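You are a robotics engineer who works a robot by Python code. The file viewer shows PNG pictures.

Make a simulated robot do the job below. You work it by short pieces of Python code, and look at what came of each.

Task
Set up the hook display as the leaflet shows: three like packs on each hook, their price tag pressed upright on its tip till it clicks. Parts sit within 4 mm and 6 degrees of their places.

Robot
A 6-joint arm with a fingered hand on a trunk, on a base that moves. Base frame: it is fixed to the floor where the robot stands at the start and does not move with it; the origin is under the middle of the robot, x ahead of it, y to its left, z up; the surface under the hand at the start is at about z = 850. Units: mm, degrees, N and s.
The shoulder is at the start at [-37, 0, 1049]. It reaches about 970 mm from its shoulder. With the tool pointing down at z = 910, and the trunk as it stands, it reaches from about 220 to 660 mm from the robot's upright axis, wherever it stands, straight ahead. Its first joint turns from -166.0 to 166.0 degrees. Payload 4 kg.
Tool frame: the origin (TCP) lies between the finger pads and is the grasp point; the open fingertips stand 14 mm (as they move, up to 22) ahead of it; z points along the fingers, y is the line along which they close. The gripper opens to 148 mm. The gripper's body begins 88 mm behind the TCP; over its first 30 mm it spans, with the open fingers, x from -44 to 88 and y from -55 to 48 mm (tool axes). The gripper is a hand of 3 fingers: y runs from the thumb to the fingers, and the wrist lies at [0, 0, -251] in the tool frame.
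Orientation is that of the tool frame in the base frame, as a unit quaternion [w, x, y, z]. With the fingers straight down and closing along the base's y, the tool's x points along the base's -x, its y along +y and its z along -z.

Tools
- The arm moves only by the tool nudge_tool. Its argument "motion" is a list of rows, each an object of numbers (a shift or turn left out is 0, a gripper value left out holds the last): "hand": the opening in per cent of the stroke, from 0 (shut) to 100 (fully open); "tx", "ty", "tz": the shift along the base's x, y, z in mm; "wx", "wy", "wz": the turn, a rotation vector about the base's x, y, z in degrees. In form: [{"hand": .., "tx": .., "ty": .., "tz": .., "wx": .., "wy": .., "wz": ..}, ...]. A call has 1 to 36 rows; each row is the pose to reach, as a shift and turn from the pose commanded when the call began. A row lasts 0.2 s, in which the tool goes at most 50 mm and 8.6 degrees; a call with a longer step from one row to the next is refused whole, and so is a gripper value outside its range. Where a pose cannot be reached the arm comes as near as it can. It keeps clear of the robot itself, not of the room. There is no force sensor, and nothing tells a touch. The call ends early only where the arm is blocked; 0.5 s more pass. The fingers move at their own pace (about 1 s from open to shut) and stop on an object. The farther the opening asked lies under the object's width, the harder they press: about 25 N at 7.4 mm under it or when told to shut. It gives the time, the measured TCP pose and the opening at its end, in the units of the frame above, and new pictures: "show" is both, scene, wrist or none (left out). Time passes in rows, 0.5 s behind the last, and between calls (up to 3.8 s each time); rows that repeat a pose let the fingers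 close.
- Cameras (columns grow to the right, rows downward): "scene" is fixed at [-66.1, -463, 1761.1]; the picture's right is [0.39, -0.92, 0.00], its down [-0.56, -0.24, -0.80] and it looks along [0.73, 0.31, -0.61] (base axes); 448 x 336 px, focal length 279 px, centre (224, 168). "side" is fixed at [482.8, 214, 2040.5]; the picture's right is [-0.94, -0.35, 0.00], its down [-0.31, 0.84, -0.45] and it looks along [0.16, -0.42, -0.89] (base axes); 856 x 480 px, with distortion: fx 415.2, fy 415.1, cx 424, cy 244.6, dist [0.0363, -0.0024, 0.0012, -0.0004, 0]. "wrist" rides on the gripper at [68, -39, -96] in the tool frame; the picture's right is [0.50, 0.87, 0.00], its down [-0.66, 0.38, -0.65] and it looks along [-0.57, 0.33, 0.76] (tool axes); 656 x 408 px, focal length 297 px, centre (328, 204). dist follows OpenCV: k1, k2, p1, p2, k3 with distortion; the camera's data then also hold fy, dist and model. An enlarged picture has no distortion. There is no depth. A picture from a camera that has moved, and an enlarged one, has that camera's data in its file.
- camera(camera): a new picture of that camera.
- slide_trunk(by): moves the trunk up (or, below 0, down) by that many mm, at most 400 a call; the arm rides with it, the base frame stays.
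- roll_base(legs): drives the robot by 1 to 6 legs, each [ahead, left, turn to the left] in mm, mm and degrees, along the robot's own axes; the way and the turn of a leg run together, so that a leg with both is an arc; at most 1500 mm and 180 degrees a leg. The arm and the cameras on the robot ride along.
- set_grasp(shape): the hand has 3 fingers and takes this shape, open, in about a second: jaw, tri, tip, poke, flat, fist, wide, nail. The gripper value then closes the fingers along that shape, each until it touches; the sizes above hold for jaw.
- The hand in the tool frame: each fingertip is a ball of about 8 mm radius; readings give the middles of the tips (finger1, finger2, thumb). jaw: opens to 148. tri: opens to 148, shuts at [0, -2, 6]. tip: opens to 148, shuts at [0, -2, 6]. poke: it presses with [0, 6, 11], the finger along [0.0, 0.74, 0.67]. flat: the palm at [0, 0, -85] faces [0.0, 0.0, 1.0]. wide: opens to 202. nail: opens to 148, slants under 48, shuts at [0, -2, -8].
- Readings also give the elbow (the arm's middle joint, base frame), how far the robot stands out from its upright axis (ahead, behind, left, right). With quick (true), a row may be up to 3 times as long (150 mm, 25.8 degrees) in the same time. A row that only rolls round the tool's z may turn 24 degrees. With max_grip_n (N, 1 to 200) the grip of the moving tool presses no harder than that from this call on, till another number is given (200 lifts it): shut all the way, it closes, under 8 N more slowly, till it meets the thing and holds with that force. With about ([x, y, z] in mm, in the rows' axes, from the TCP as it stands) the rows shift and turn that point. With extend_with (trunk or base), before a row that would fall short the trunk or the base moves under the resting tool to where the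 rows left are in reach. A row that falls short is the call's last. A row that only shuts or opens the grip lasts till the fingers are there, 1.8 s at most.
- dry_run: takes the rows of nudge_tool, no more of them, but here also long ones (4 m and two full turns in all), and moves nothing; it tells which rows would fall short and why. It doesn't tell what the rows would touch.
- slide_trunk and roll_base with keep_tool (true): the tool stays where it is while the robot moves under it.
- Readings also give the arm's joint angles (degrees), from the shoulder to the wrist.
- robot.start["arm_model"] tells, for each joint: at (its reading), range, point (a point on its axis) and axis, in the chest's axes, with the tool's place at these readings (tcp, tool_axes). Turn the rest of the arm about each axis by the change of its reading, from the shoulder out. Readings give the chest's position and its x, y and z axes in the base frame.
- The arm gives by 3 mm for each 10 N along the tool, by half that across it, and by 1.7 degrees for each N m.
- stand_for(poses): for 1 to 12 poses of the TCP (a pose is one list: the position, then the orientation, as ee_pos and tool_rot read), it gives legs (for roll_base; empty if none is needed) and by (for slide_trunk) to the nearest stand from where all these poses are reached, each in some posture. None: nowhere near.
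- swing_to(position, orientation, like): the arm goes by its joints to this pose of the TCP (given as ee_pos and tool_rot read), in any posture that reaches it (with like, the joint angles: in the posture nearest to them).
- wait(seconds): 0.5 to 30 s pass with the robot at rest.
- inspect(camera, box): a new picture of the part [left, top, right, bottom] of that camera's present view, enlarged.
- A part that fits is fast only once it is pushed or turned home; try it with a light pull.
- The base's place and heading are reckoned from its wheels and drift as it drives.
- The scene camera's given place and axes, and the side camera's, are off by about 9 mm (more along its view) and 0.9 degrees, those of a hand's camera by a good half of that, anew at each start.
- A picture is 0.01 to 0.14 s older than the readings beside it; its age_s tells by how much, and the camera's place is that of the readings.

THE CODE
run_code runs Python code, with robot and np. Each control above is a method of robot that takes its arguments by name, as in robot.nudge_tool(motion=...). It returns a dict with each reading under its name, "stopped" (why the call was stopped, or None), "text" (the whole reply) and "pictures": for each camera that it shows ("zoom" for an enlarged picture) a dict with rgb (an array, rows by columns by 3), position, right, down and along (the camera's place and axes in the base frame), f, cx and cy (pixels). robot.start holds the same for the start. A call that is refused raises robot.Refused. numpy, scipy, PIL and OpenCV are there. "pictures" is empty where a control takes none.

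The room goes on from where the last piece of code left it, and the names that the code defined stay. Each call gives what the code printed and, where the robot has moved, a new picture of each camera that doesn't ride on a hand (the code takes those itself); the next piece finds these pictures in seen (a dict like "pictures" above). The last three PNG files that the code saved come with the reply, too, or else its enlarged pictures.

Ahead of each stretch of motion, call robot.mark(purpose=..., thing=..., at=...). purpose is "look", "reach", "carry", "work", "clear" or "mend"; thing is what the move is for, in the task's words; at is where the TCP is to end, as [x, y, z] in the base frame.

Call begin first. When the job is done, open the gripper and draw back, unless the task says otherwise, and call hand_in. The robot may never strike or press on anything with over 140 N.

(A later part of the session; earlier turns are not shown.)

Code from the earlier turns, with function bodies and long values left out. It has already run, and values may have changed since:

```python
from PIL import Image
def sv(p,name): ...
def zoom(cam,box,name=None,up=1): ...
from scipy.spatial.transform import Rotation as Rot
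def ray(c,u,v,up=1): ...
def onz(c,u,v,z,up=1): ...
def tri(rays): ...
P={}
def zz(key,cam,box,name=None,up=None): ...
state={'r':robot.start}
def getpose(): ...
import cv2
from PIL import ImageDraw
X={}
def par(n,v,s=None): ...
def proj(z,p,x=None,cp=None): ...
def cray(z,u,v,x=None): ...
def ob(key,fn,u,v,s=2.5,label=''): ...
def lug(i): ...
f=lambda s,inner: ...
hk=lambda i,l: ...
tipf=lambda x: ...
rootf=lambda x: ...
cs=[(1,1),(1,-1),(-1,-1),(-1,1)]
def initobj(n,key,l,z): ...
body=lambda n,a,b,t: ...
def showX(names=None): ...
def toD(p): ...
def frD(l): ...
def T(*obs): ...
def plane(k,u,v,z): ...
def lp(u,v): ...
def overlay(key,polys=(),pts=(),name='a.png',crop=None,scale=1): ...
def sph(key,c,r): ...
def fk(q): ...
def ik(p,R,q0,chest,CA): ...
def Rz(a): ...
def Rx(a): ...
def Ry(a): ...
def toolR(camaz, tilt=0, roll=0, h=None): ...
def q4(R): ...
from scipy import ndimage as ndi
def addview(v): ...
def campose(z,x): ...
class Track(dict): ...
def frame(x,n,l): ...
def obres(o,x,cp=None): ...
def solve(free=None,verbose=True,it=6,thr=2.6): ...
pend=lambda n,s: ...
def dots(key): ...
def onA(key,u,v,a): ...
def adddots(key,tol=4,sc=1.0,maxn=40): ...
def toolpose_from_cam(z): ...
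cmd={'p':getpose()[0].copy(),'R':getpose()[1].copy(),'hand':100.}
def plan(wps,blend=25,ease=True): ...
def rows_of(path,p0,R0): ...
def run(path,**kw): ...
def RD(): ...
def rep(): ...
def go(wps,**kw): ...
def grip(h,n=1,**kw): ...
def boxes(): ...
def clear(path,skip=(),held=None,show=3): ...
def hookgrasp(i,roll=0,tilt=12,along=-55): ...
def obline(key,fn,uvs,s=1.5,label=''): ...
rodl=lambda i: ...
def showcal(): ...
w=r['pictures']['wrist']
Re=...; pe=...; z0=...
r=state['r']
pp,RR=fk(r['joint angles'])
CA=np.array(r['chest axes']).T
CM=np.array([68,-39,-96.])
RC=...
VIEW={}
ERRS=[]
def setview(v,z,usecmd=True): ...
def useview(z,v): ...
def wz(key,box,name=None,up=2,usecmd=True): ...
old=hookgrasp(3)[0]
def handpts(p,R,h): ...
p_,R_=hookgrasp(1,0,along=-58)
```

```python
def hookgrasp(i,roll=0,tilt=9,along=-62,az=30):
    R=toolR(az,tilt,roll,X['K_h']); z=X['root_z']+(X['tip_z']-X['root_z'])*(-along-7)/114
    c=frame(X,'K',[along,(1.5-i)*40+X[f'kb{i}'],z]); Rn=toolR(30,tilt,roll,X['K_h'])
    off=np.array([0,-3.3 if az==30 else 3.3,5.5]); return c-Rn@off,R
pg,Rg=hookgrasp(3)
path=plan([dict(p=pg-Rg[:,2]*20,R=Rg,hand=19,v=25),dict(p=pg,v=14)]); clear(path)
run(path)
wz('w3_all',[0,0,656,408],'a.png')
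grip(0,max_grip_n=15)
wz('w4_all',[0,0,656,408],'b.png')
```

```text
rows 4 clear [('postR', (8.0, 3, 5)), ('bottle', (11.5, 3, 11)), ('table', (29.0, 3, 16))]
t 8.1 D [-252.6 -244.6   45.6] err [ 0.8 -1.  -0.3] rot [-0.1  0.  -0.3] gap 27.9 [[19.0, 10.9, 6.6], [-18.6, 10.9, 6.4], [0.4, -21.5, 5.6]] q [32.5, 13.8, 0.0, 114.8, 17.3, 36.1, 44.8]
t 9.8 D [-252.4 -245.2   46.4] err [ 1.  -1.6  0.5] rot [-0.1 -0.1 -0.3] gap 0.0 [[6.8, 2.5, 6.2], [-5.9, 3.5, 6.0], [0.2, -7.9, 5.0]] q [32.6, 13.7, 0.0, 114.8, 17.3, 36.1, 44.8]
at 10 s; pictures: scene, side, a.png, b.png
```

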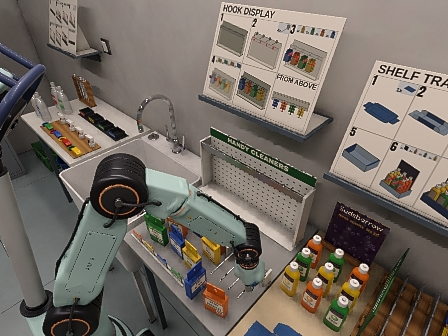

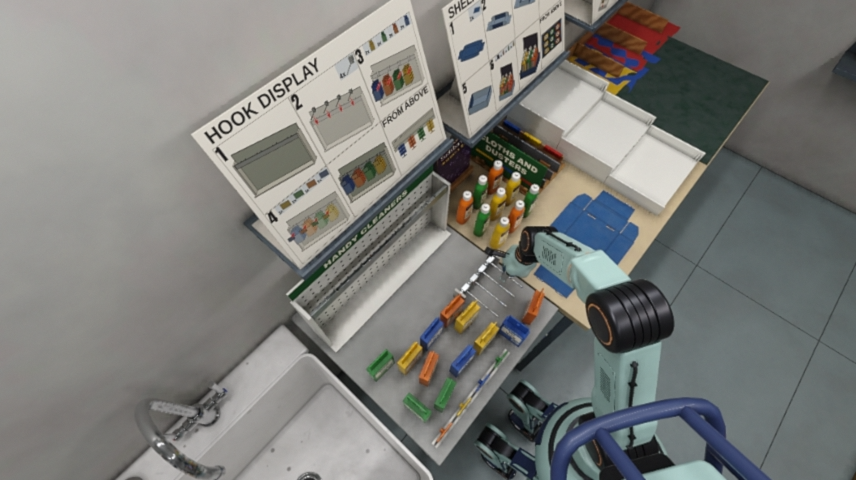

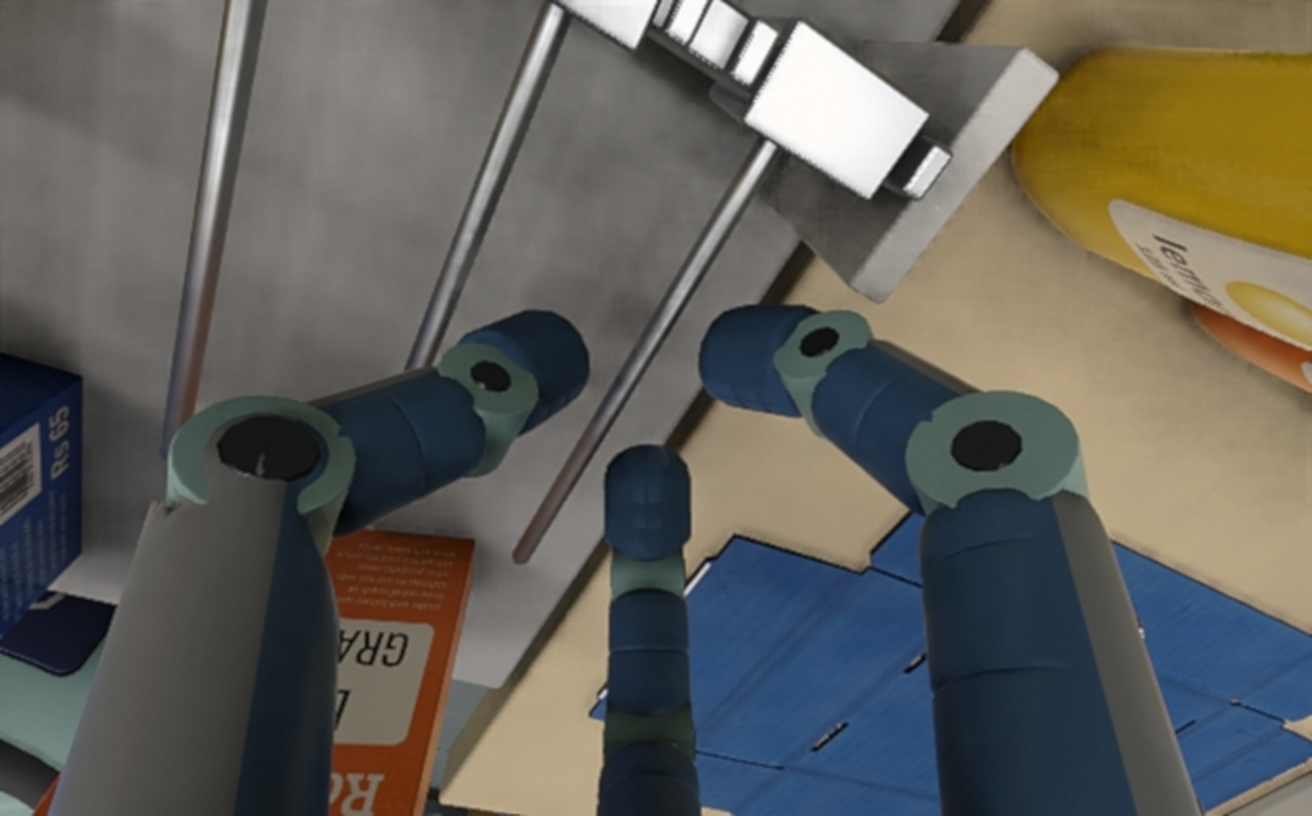

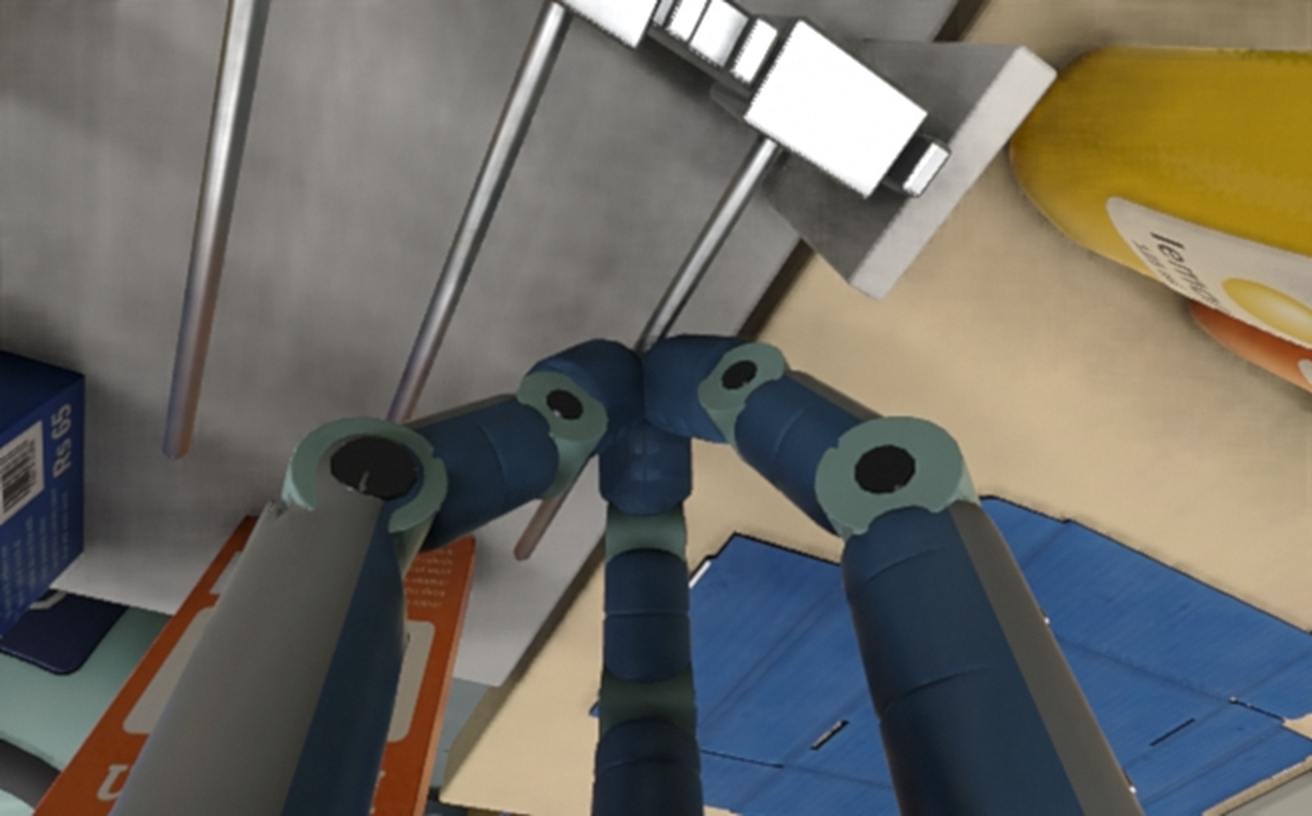

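```python
wz('w4_z',[270,135,380,255],'a.png')
zz('sc_t2','scene',[212,245,287,301],'b.png')
zz('sd_t2','side',[450,235,593,315],'c.png')
for k,l in [('w3_all',[(801,21),(928,116),(869,198),(744,119)])]:
    for (a,b),uv in zip(cs,l): ob(k,hk(3,lambda x,a=a,b=b:[a*x['sd_d'],b*x['sd_w'],x['sd_z']]),*uv,s=1.5,label='sad3')
ob('w3_all',hk(2,lambda x:[-x['sd_d'],-x['sd_w'],x['sd_z']]),635,49,s=1.5,label='sad2')
ob('w3_all',hk(3,tipf),522,555,s=1.5,label='tip3');ob('w3_all',hk(1,tipf),177,445,s=2,label='tip1')
for i,l in [(3,[(769,146)]),(2,[(556,9),(420,366)]),(1,[(247,1)])]: obline('w3_all',rodl(i),l,label=f'rod{i}')
ob('w3_all',body('O3',1,-1,0),474,540,s=1.5,label='bO3');ob('w3_all',body('B3',-1,-1,0),82,376,s=1.5,label='bB3')
solve(); showcal()
V=VIEW['w3']; print('rod in tool',(rodl(3)(X)-V['p'])@V['R'])
```

```text
rms 0.54
  sd_packs O3 2 max px 11.1
  sc_packs bodyG3 2 max px 7.5
  sd_tag Tg 2 max px 7.0
  w2_all linerod0 1 max px 5.2
wrist_t0=2.04(0.5), wrist_r0=0.35(0.1), wrist_t1=-1.50(1.7), wrist_r1=0.09(0.2), wrist_t2=-2.26(2.3), wrist_r2=0.67(0.2), zt=858.04(2.8), D_x=748.63(0.6), D_y=-199.25(1.4), D_h=-20.15(0.2), K_x=507.68(0.5), K_y=-302.72(0.6), K_h=-20.09(0.2), bo_x=-1.57(1.2), bo_y=0.67(1.2), bo_h=0.17(0.1), lugz=265.74(0.5), sd_z=62.42(0.5), root_z=41.35(0.5), tip_z=38.77(0.4), tip_a=-120.52(0.2)
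rod in tool [[ 54.5  -3.9  12.5]
 [-58.4  -3.7  -2.8]]
at 10 s; pictures: a.png, b.png, c.png
```

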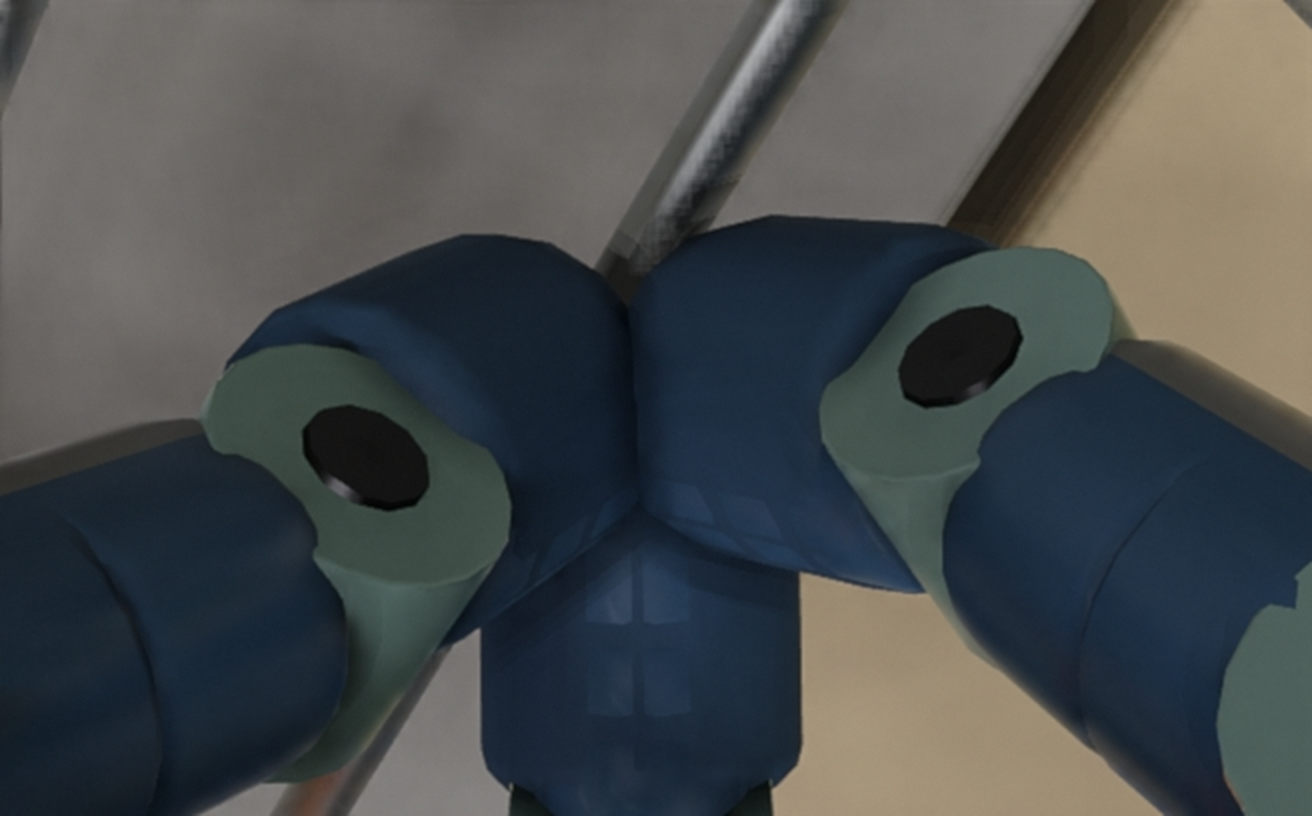

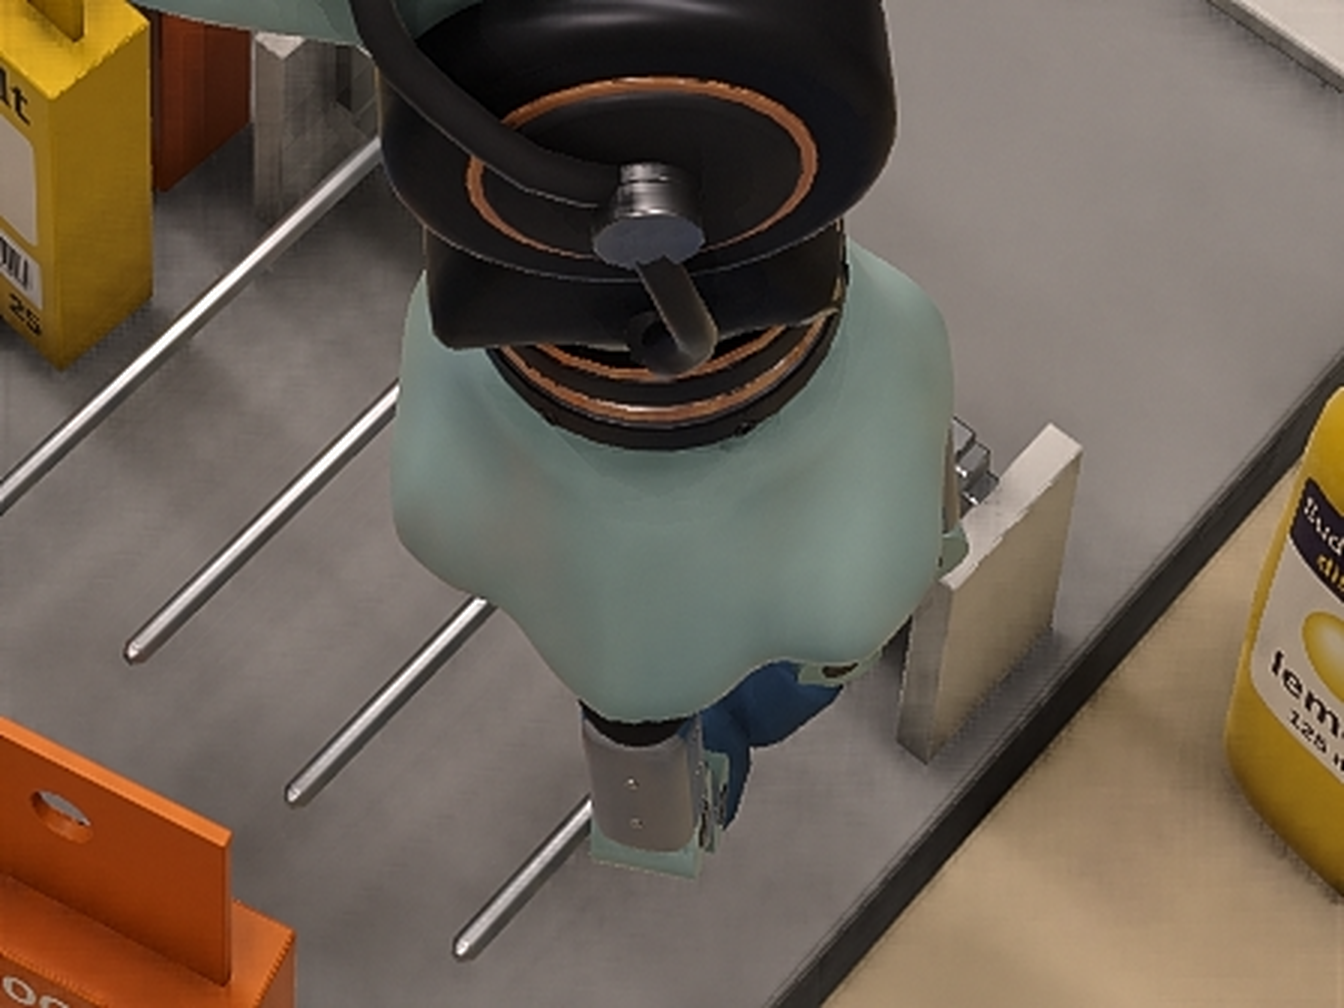

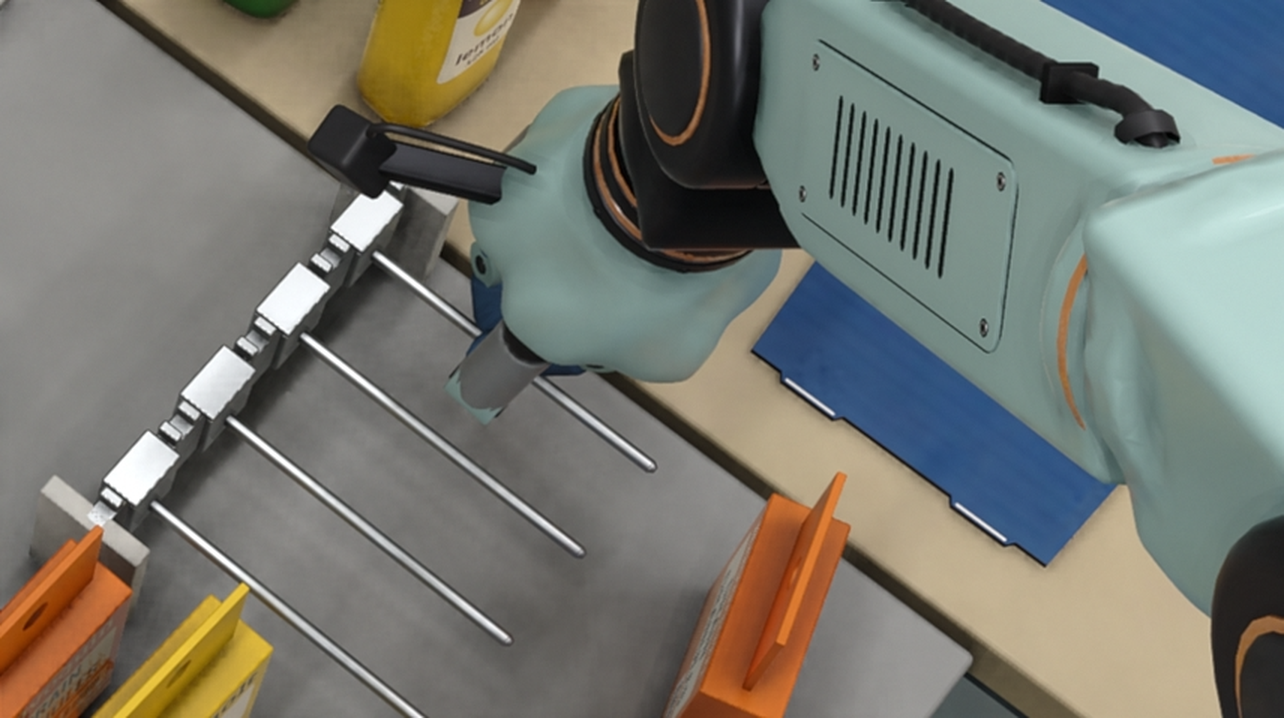

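```python
def bluemask(z):
    a=z['rgb'].astype(float); r,g,b=a[...,0],a[...,1],a[...,2]
    return (b>1.45*r+2)&(b>1.1*g)
def carve(keys,tipr,name,mirror=True):
    rr,ll,zz_=np.meshgrid(np.arange(-22,26,0.5),np.arange(-14,14.1,0.5),np.arange(-22,18,0.5),indexing='ij')
    occ=np.ones(rr.shape,bool)
    for key,azs,pose in keys:
        z=P[key]; m=ndi.binary_closing(bluemask(z)|z.get('extra',False),iterations=1)
        for az in azs:
          for sg in (1,-1):
            e=np.array([np.cos(np.radians(az)),np.sin(np.radians(az)),0]); t=np.array([-e[1],e[0],0])
            pts=(tipr+rr)[...,None]*e+sg*ll[...,None]*t+zz_[...,None]*np.array([0,0,1.])
            uv=proj(z,pose[0]+pts@pose[1].T)/z['up']; u=np.clip(uv[...,0].astype(int),0,m.shape[1]-1); v=np.clip(uv[...,1].astype(int),0,m.shape[0]-1)
            occ&=m[v,u]
    return occ,rr,zz_
def addfinger(key):
    z=P[key]; a=z['rgb'].astype(float); r,g,b=a[...,0],a[...,1],a[...,2]
    z['extra']=((g>1.12*r)&(g>=b*0.95)&(g>40))|(a.max(2)<45)
for k in ['w0_all','w3_all','w1_all','sc_hand','sd_wrist']: addfinger(k)
def vp(v):
    n=np.array([X[f'{v}_n{i}'] for i in range(6)]); return VIEW[v]['p']+n[:3],cv2.Rodrigues(np.radians(n[3:]))[0]@VIEW[v]['R']
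pw=vp('w1'); pw0=vp('w0'); Q=Rz(X['bo_h']); pw0=(Q@(pw0[0]-[75,0,0])+[75+X['bo_x'],X['bo_y'],0],Q@pw0[1])
import matplotlib; matplotlib.use('Agg'); import matplotlib.pyplot as plt
fig,ax=plt.subplots(1,4,figsize=(16,4.5))
for a_,(keys,tr,ti) in zip(ax,[([('w0_all',(30,150,270),pw0)],82,'open wrist'),([('sc_hand',(30,270),pw0),('sd_wrist',(30,150),pw0)],82,'open fixed'),([('w0_all',(30,150,270),pw0),('sc_hand',(30,270),pw0),('sd_wrist',(30,150),pw0)],82,'open all'),([('w3_all',(30,150,270),vp('w3'))],21.8,'gap28')]):
    occ,rr,z_=carve(keys,tr,ti); a_.imshow(occ.sum(1).T*0.5,extent=[-22,26,18,-22]); a_.set_title(ti); a_.grid(); a_.add_patch(plt.Circle((0,6),8,fill=False,color='r'))
plt.tight_layout(); plt.savefig('a.png',dpi=85)
```

```text
Traceback (most recent call last):
  File "code29", line 24, in <module>
    import matplotlib; matplotlib.use('Agg'); import matplotlib.pyplot as plt
    ^^^^^^^^^^^^^^^^^
ModuleNotFoundError: No module named 'matplotlib'
at 10 s; pictures: none, as the robot has not moved
```

```python
ims=[]
for keys,tr,ti in [([('w0_all',(30,150,270),pw0)],82,'open wrist'),([('sc_hand',(30,270),pw0),('sd_wrist',(30,150),pw0)],82,'open fixed'),([('w0_all',(30,150,270),pw0),('sc_hand',(30,270),pw0),('sd_wrist',(30,150),pw0)],82,'open all'),([('w3_all',(30,150,270),vp('w3'))],21.8,'gap28')]:
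    occ,rr,z_=carve(keys,tr,ti); im=Image.fromarray(np.clip(occ.sum(1).T*0.5*9+40*(occ.sum(1).T>0),0,255).astype('u1')).resize((384,320),Image.NEAREST).convert('RGB'); d=ImageDraw.Draw(im)
    for v in range(-20,26,5): d.line([((v+22)*8,0),((v+22)*8,320)],fill=(0,120,255) if v else (255,255,0)); d.line([(0,(v+22)*8),(384,(v+22)*8)],fill=(0,120,255) if v else (255,255,0))
    d.ellipse([(14*8,20*8),(30*8,36*8)],outline=(255,0,0)); d.text((2,2),ti,fill=(0,255,0)); ims.append(np.array(im))
Image.fromarray(np.hstack(ims)).save('a.png')
```

```text
at 10 s; pictures: a.png
```

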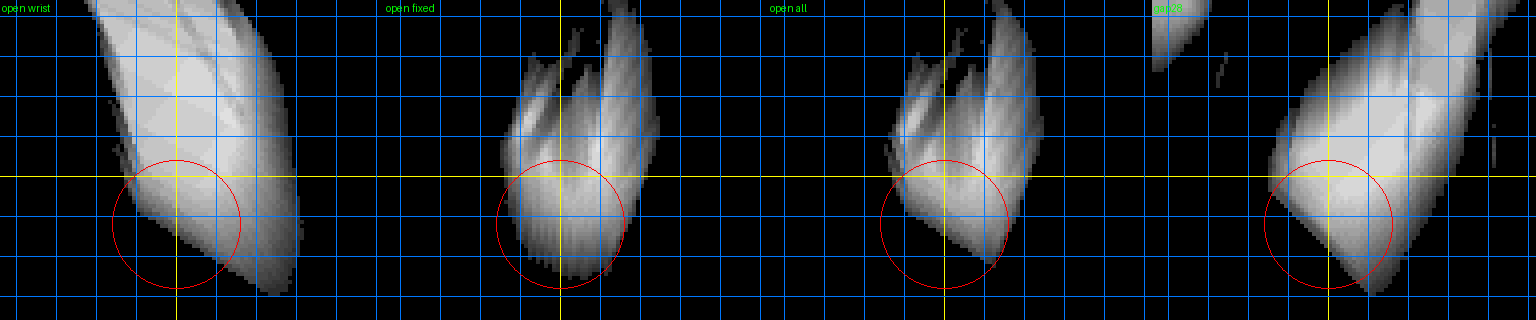

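```python
ZB=-1.5   # height of the pads' widest part in the tool frame
def hookgrasp(i,roll=0,tilt=9,along=-62,az=30):
    R=toolR(az,tilt,roll,X['K_h']); z=X['root_z']+(X['tip_z']-X['root_z'])*(-along-7)/114
    c=frame(X,'K',[along,(1.5-i)*40+X[f'kb{i}'],z]); Rn=toolR(30,tilt,roll,X['K_h'])
    off=np.array([0,-3.3 if az==30 else 3.3,ZB]); return c-Rn@off,R
pg,Rg=hookgrasp(3)
robot.mark(purpose='mend',thing='hook',at=list(map(float,pg)))
path=[(cmd['p'],cmd['R'],16.)]+plan([dict(p=pg,v=8)]); path=[(p,R,16.) for p,R,h in path]; clear(path)
run(path)
wz('w5_all',[0,0,656,408])
grip(0,max_grip_n=15)
wz('w6_all',[0,0,656,408],'a.png'); wz('w6_z',[270,135,380,255],'b.png')
```

```text
rows 2 clear [('postR', (7.2, 1, 6)), ('bottle', (11.0, 1, 11)), ('table', (22.0, 1, 16))]
t 11.3 D [-251.1 -243.8   38.8] err [ 1.1 -0.2  0.1] rot [-0.1  0.  -0.3] gap 23.1 [[17.0, 9.8, 6.5], [-16.3, 10.4, 6.1], [0.1, -20.0, 5.2]] q [32.3, 14.4, 0.0, 115.1, 17.6, 35.1, 44.6]
t 12.4 D [-251.4 -243.6   38.7] err [0.8 0.  0. ] rot [-0.1 -0.1 -0.3] gap 4.6 [[5.3, 5.7, 4.2], [-6.4, 4.8, 5.4], [0.1, -11.7, 5.8]] q [32.3, 14.4, 0.0, 115.3, 17.7, 35.0, 44.5]
at 12 s; pictures: scene, side, a.png, b.png
```

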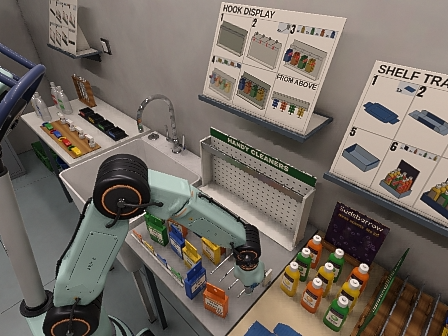

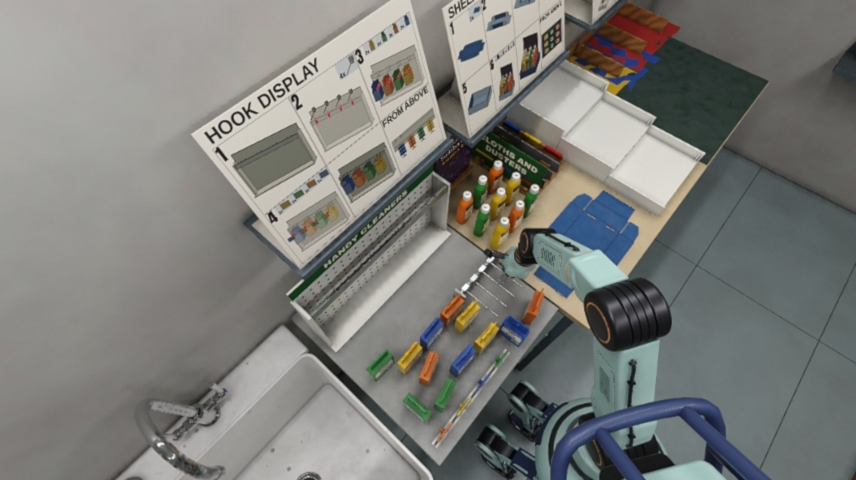

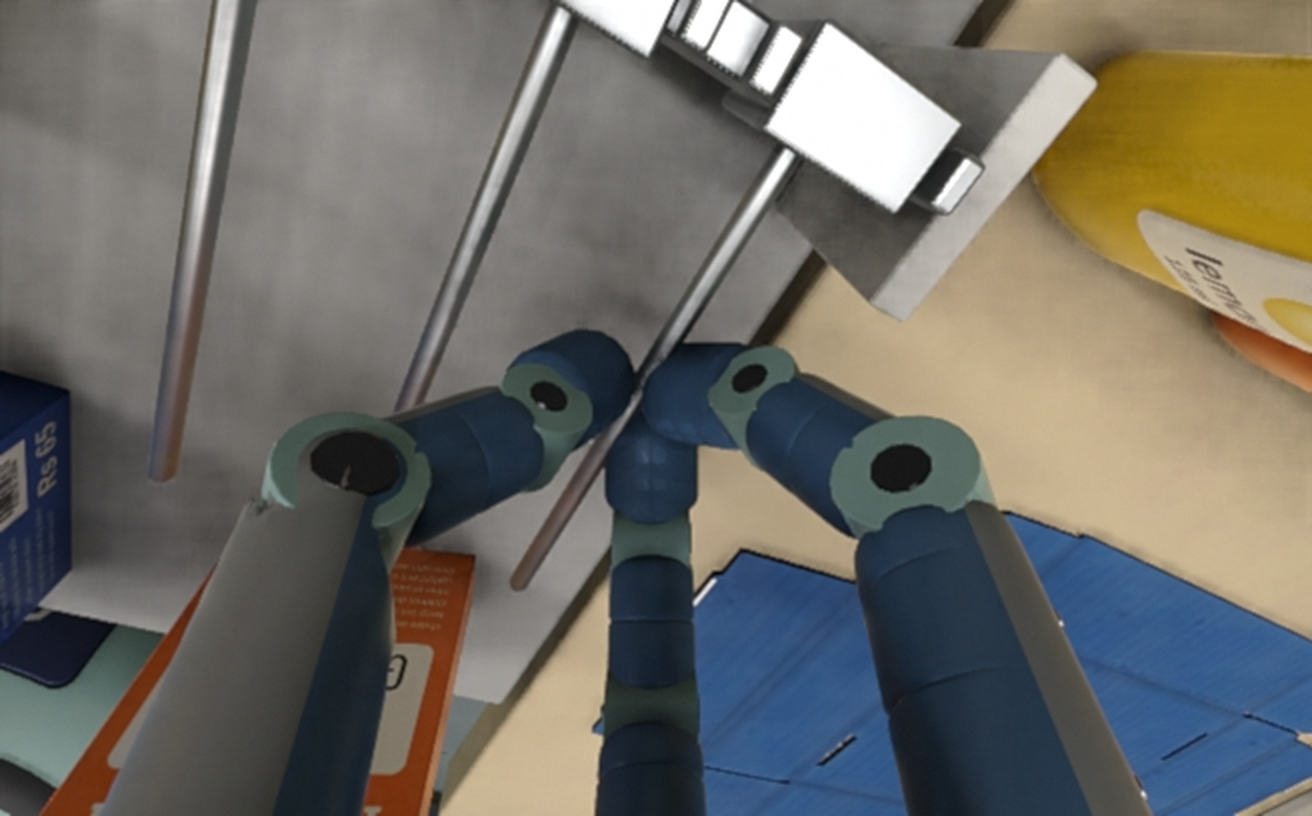

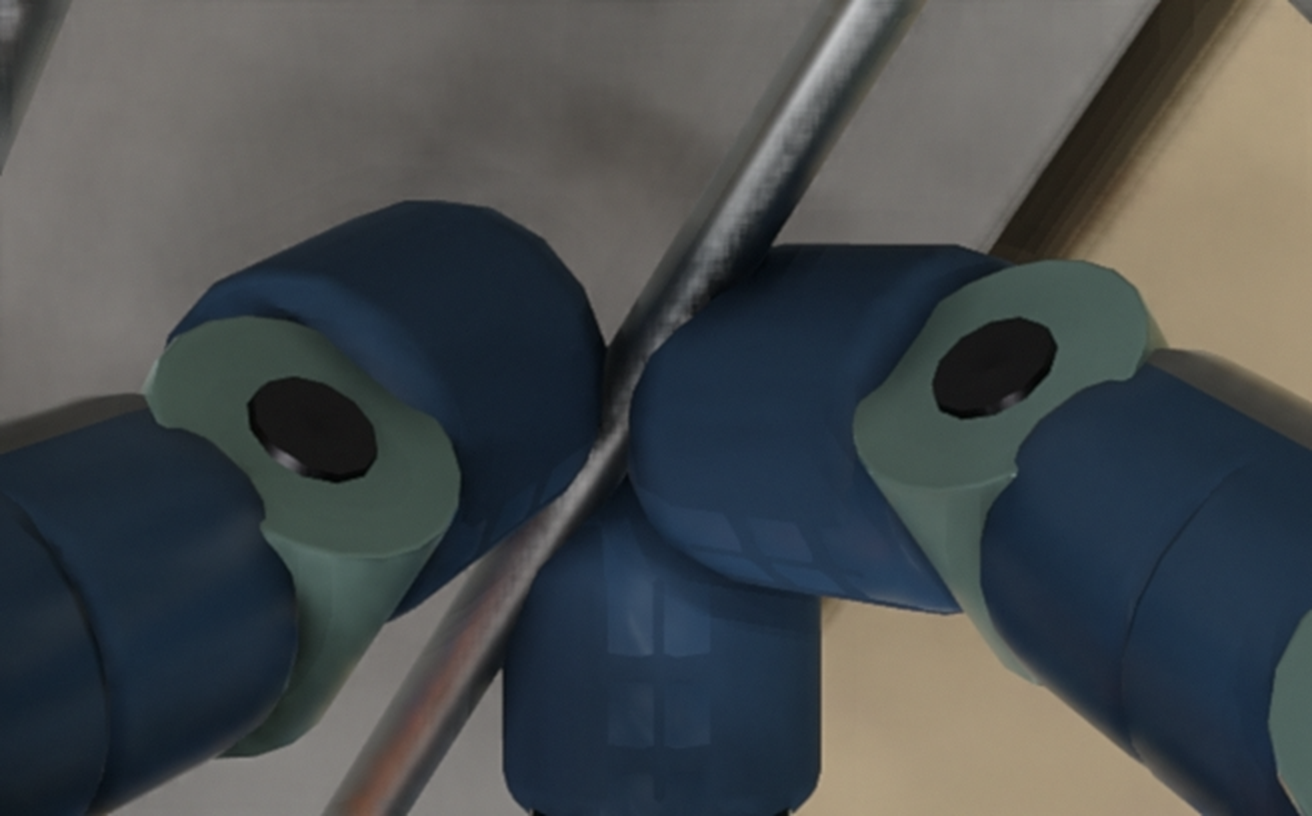

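```python
seat4=frD([-62,-180,245])
robot.mark(purpose='carry',thing='hook',at=list(map(float,seat4)))
go([dict(p=cmd['p']+[0,0,30],v=10),dict(p=cmd['p']+[0,0,70],v=25)])
wz('w7_all',[0,0,656,408],'a.png')
```

```text
t 14.0 D [-252.6 -244.3  109.7] err [-0.4 -0.7  1. ] rot [-0.1 -0.1 -0.3] gap 0.0 [[5.9, 2.8, 5.0], [-4.8, 1.8, 5.7], [0.2, -5.7, 6.2]] q [33.3, 7.8, 0.0, 111.2, 14.5, 45.5, 47.9]
at 14 s; pictures: scene, side, a.png
```

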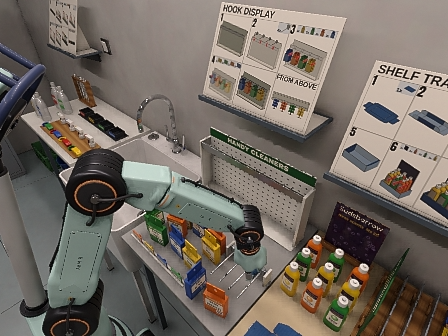

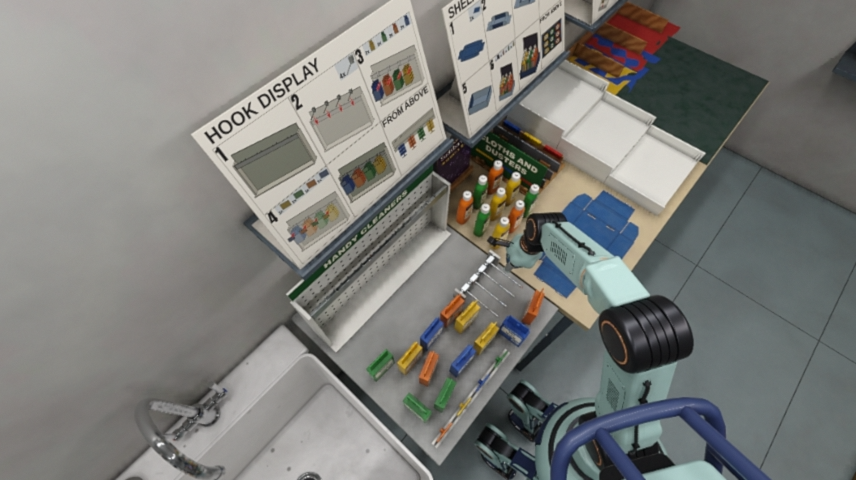

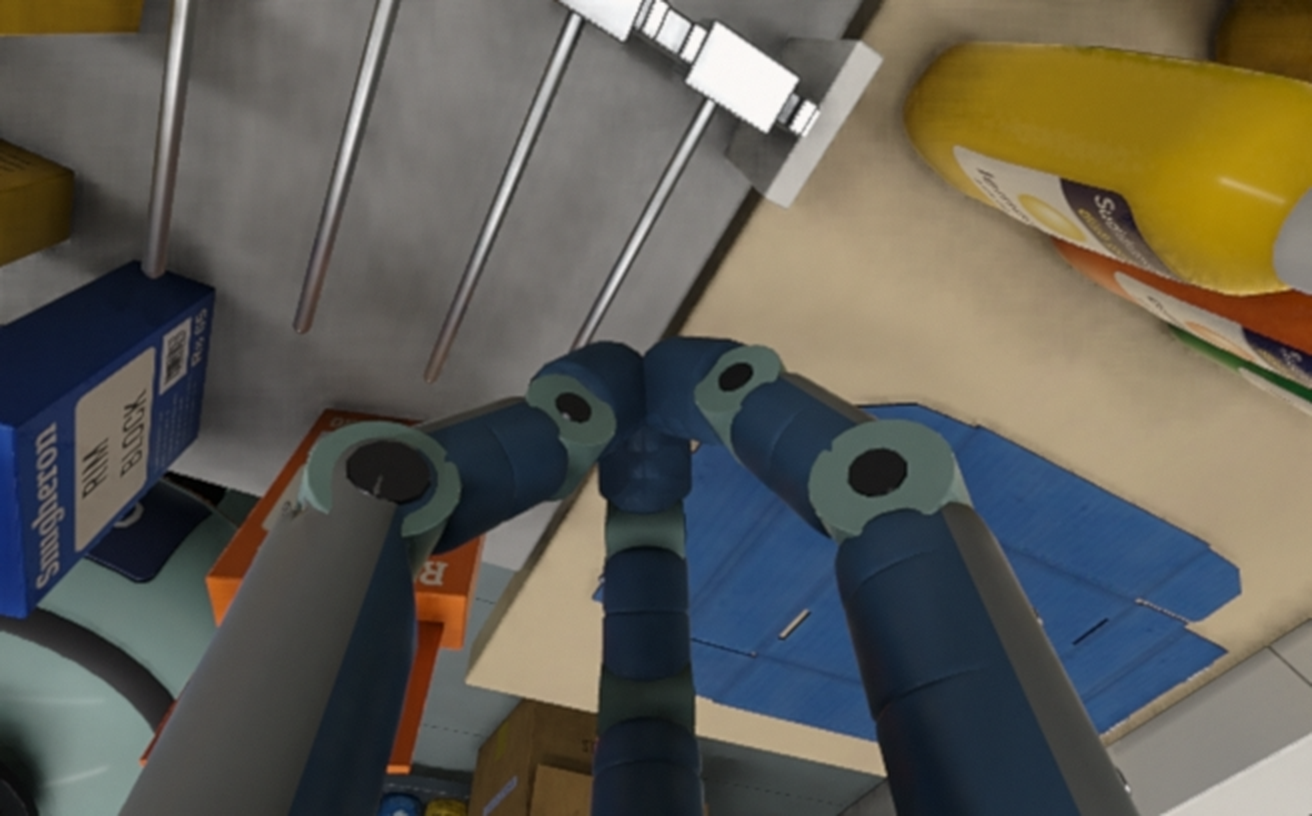

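```python
ZB=-3.0
pg,Rg=hookgrasp(3,tilt=7,along=-60)
robot.mark(purpose='mend',thing='hook',at=list(map(float,pg)))
path=plan([dict(p=pg+[0,0,35],R=Rg,hand=16,v=30),dict(p=pg,v=15)]); path=[(p,R,16.) for p,R,h in path]; clear(path)
run(path)
grip(0,max_grip_n=12)
wz('w8_all',[0,0,656,408],'a.png')
Rl=toolR(30,14,0,X['K_h']); c=np.array([0,-3.3,ZB])
def about(c,pw,R): return pw-R@c
cw=cmd['p']+cmd['R']@c
go([dict(p=about(c,cw+[0,0,0.5],Rl),R=Rl,v=5),dict(p=about(c,cw+[0,0,7],Rl),v=4)],blend=0,ease=False)
wz('w9_all',[0,0,656,408],'b.png')
```

```text
rows 5 clear [('postR', (3.8, 4, 7)), ('bottle', (7.9, 4, 11)), ('table', (21.1, 4, 16))]
t 15.4 D [-250.2 -244.9   37.4] err [-0.  -1.3  0.2] rot [0.2 0.  0.2] gap 23.4 [[17.3, 9.7, 6.1], [-17.2, 9.9, 5.4], [0.2, -20.8, 6.0]] q [31.8, 15.6, 0.0, 113.1, 15.0, 37.6, 46.9]
t 16.7 D [-250.3 -245.2   37.3] err [-0.2 -1.6  0.1] rot [0.2 0.  0.2] gap 1.5 [[6.9, 3.2, 6.0], [-5.6, 3.3, 6.8], [-0.2, -14.3, 6.5]] q [31.8, 15.6, 0.0, 113.1, 15.0, 37.6, 46.9]
t 17.8 D [-248.9 -244.8   38.5] err [ 0.8 -1.2 -5.8] rot [0.2 0.2 0.2] gap 1.5 [[5.0, 3.9, 4.3], [-6.3, 1.0, 5.8], [0.1, -11.0, 5.5]] q [33.9, 13.3, 0.0, 118.2, 26.7, 31.0, 34.8]
at 18 s; pictures: scene, side, a.png, b.png
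```

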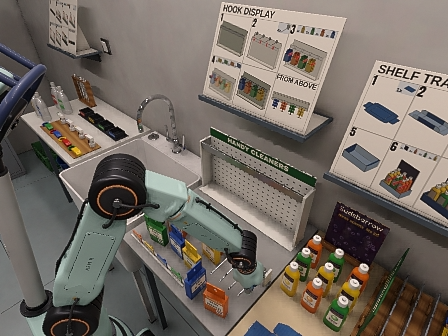

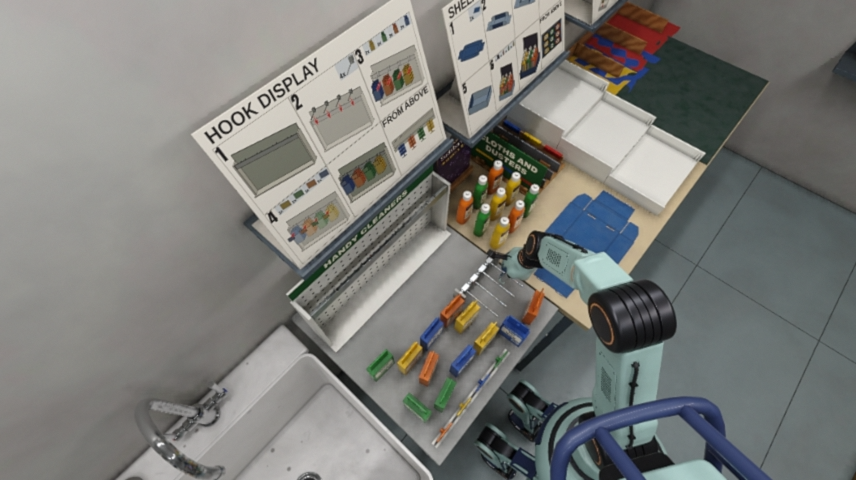

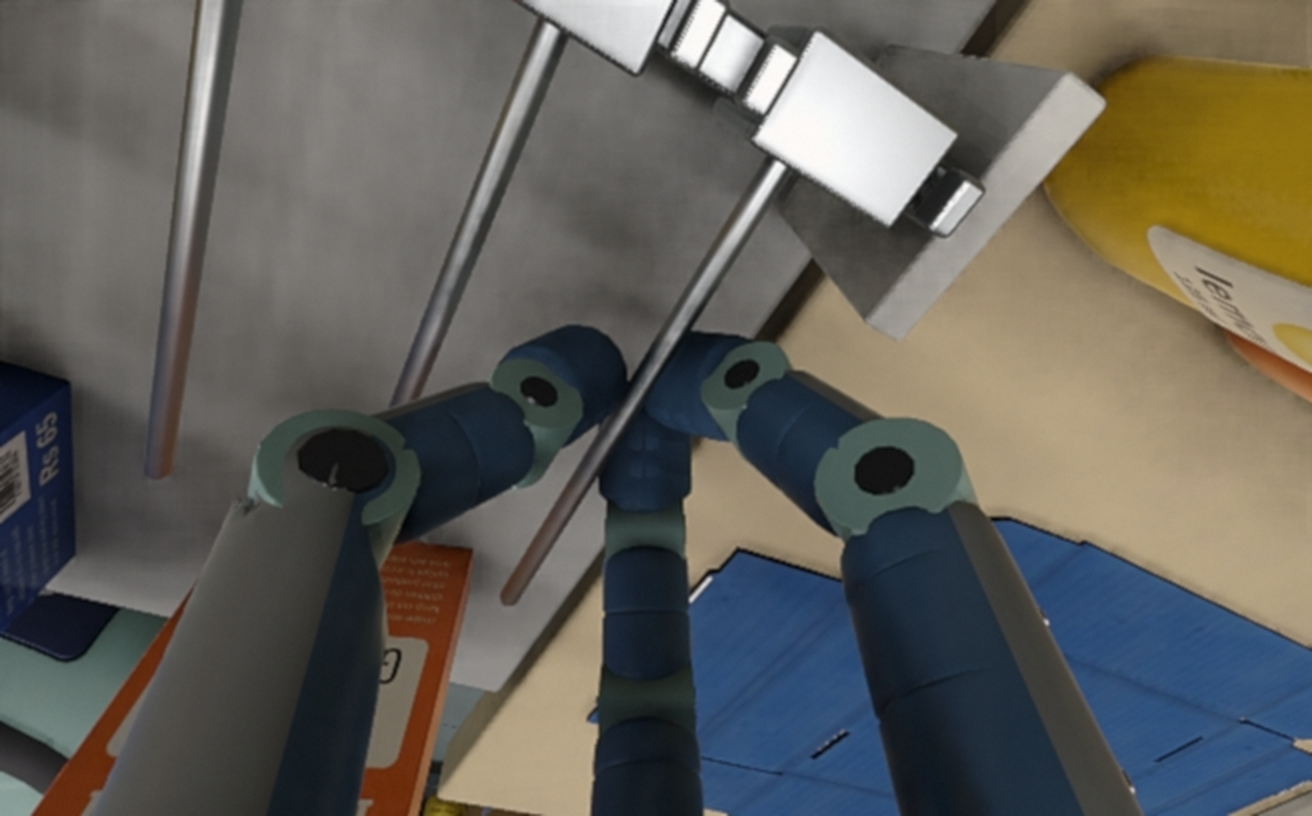

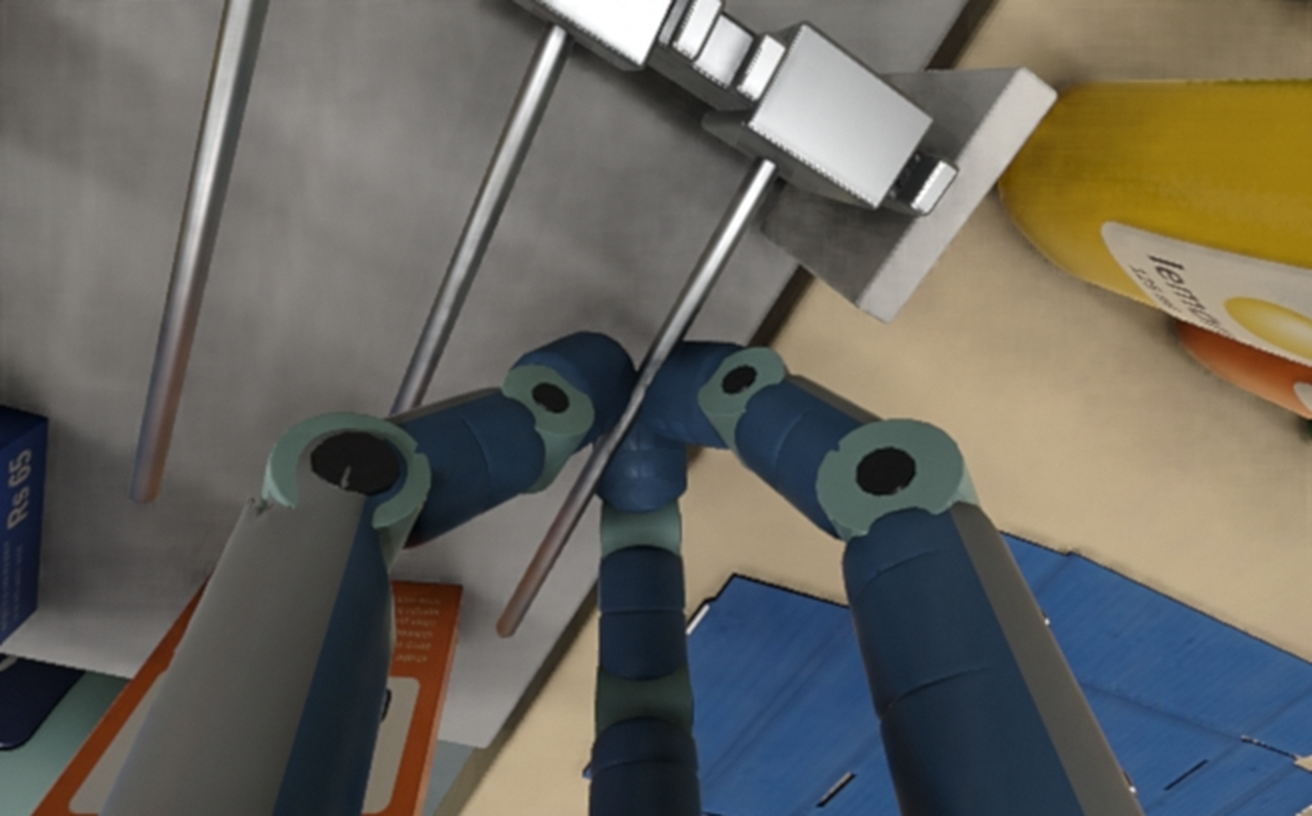

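```python
zz('sd_t3','side',[450,235,593,315],'c.png')
run([(cmd['p']-[0,0,4],cmd['R'],0.),(cmd['p']-[0,0,7],cmd['R'],0.),(cmd['p']-[0,0,7],cmd['R'],16.),(cmd['p']-[0,0,7],cmd['R'],16.)])
wz('w10_all',[0,0,656,408],'a.png')
wz('w10_z',[330,0,560,165],'b.png')
for n,o in dict(Rfo=[('sc_hook',1072,647),('sd_hook',727,112),('w3_all',878,302),('w1_hook',70,280)],Rfi=[('sc_hook',1045,624),('sd_hook',716,124),('w3_all',853,285),('w1_hook',103,297)],Rbo=[('sc_hook',1191,518),('sd_hook',633,43),('w3_all',1059,77),('w1_hook',30,447)],Rbi=[('sc_hook',1163,498),('w3_all',1025,47),('w1_hook',61,462)],
  Lfi=[('sc_hook',464,165),('sd_hook',418,461),('w1_hook',757,645)],Lfo=[('sc_hook',441,147),('w1_hook',783,657)],Lbi=[('sc_hook',584,57),('sd_hook',323,386),('w1_hook',690,772)],
  lug=[('sc_hook',1089,527),('sd_hook',663,91),('w3_all',929,171),('w1_hook',94,400)],
  platebot=[('sc_hook',894,507),('w0_hook',525,429)],platebot2=[('sc_hook',749,394),('w0_hook',591,485)]).items():
    p,e=T(*o); print(n,toD(p)-toD(frame(X,'K',[0,0,0])),e)
```

```text
t 19.4 D [-249.6 -244.3   37. ] err [ 0.2 -0.7 -0.3] rot [0.2 0.1 0.2] gap 21.9 [[16.3, 9.6, 5.9], [-16.9, 10.0, 6.1], [0.3, -18.8, 5.9]] q [33.9, 13.5, 0.0, 118.2, 27.1, 30.8, 34.4]
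Rfo [-19.1 -86.4  59. ] [0.1, 0.1, 0.3, 0.4]
Rfi [-19.  -79.7  59.6] [0.2, 0.3, 0.3, 0.2]
Rbo [ 20.4 -86.5  59.4] [0.1, 0.4, 0.4, 0.2]
Rbi [ 20.5 -79.6  59. ] [0.1, 0.1, 0.2]
Lfi [-18.9  79.4  59.1] [0.2, 0.1, 0.1]
Lfo [-19.2  86.4  59.2] [0.1, 0.1]
Lbi [20.2 79.7 59.3] [0.3, 0.1, 0.4]
lug [  0.6 -74.9  65.9] [0.0, 0.1, 0.1, 0.2]
platebot [ 21.  -15.4 -11.4] [1.6, 1.6]
platebot2 [-5.   8.1 32.5] [0.2, 0.2]
at 19 s; pictures: scene, side, c.png, a.png, b.png
```

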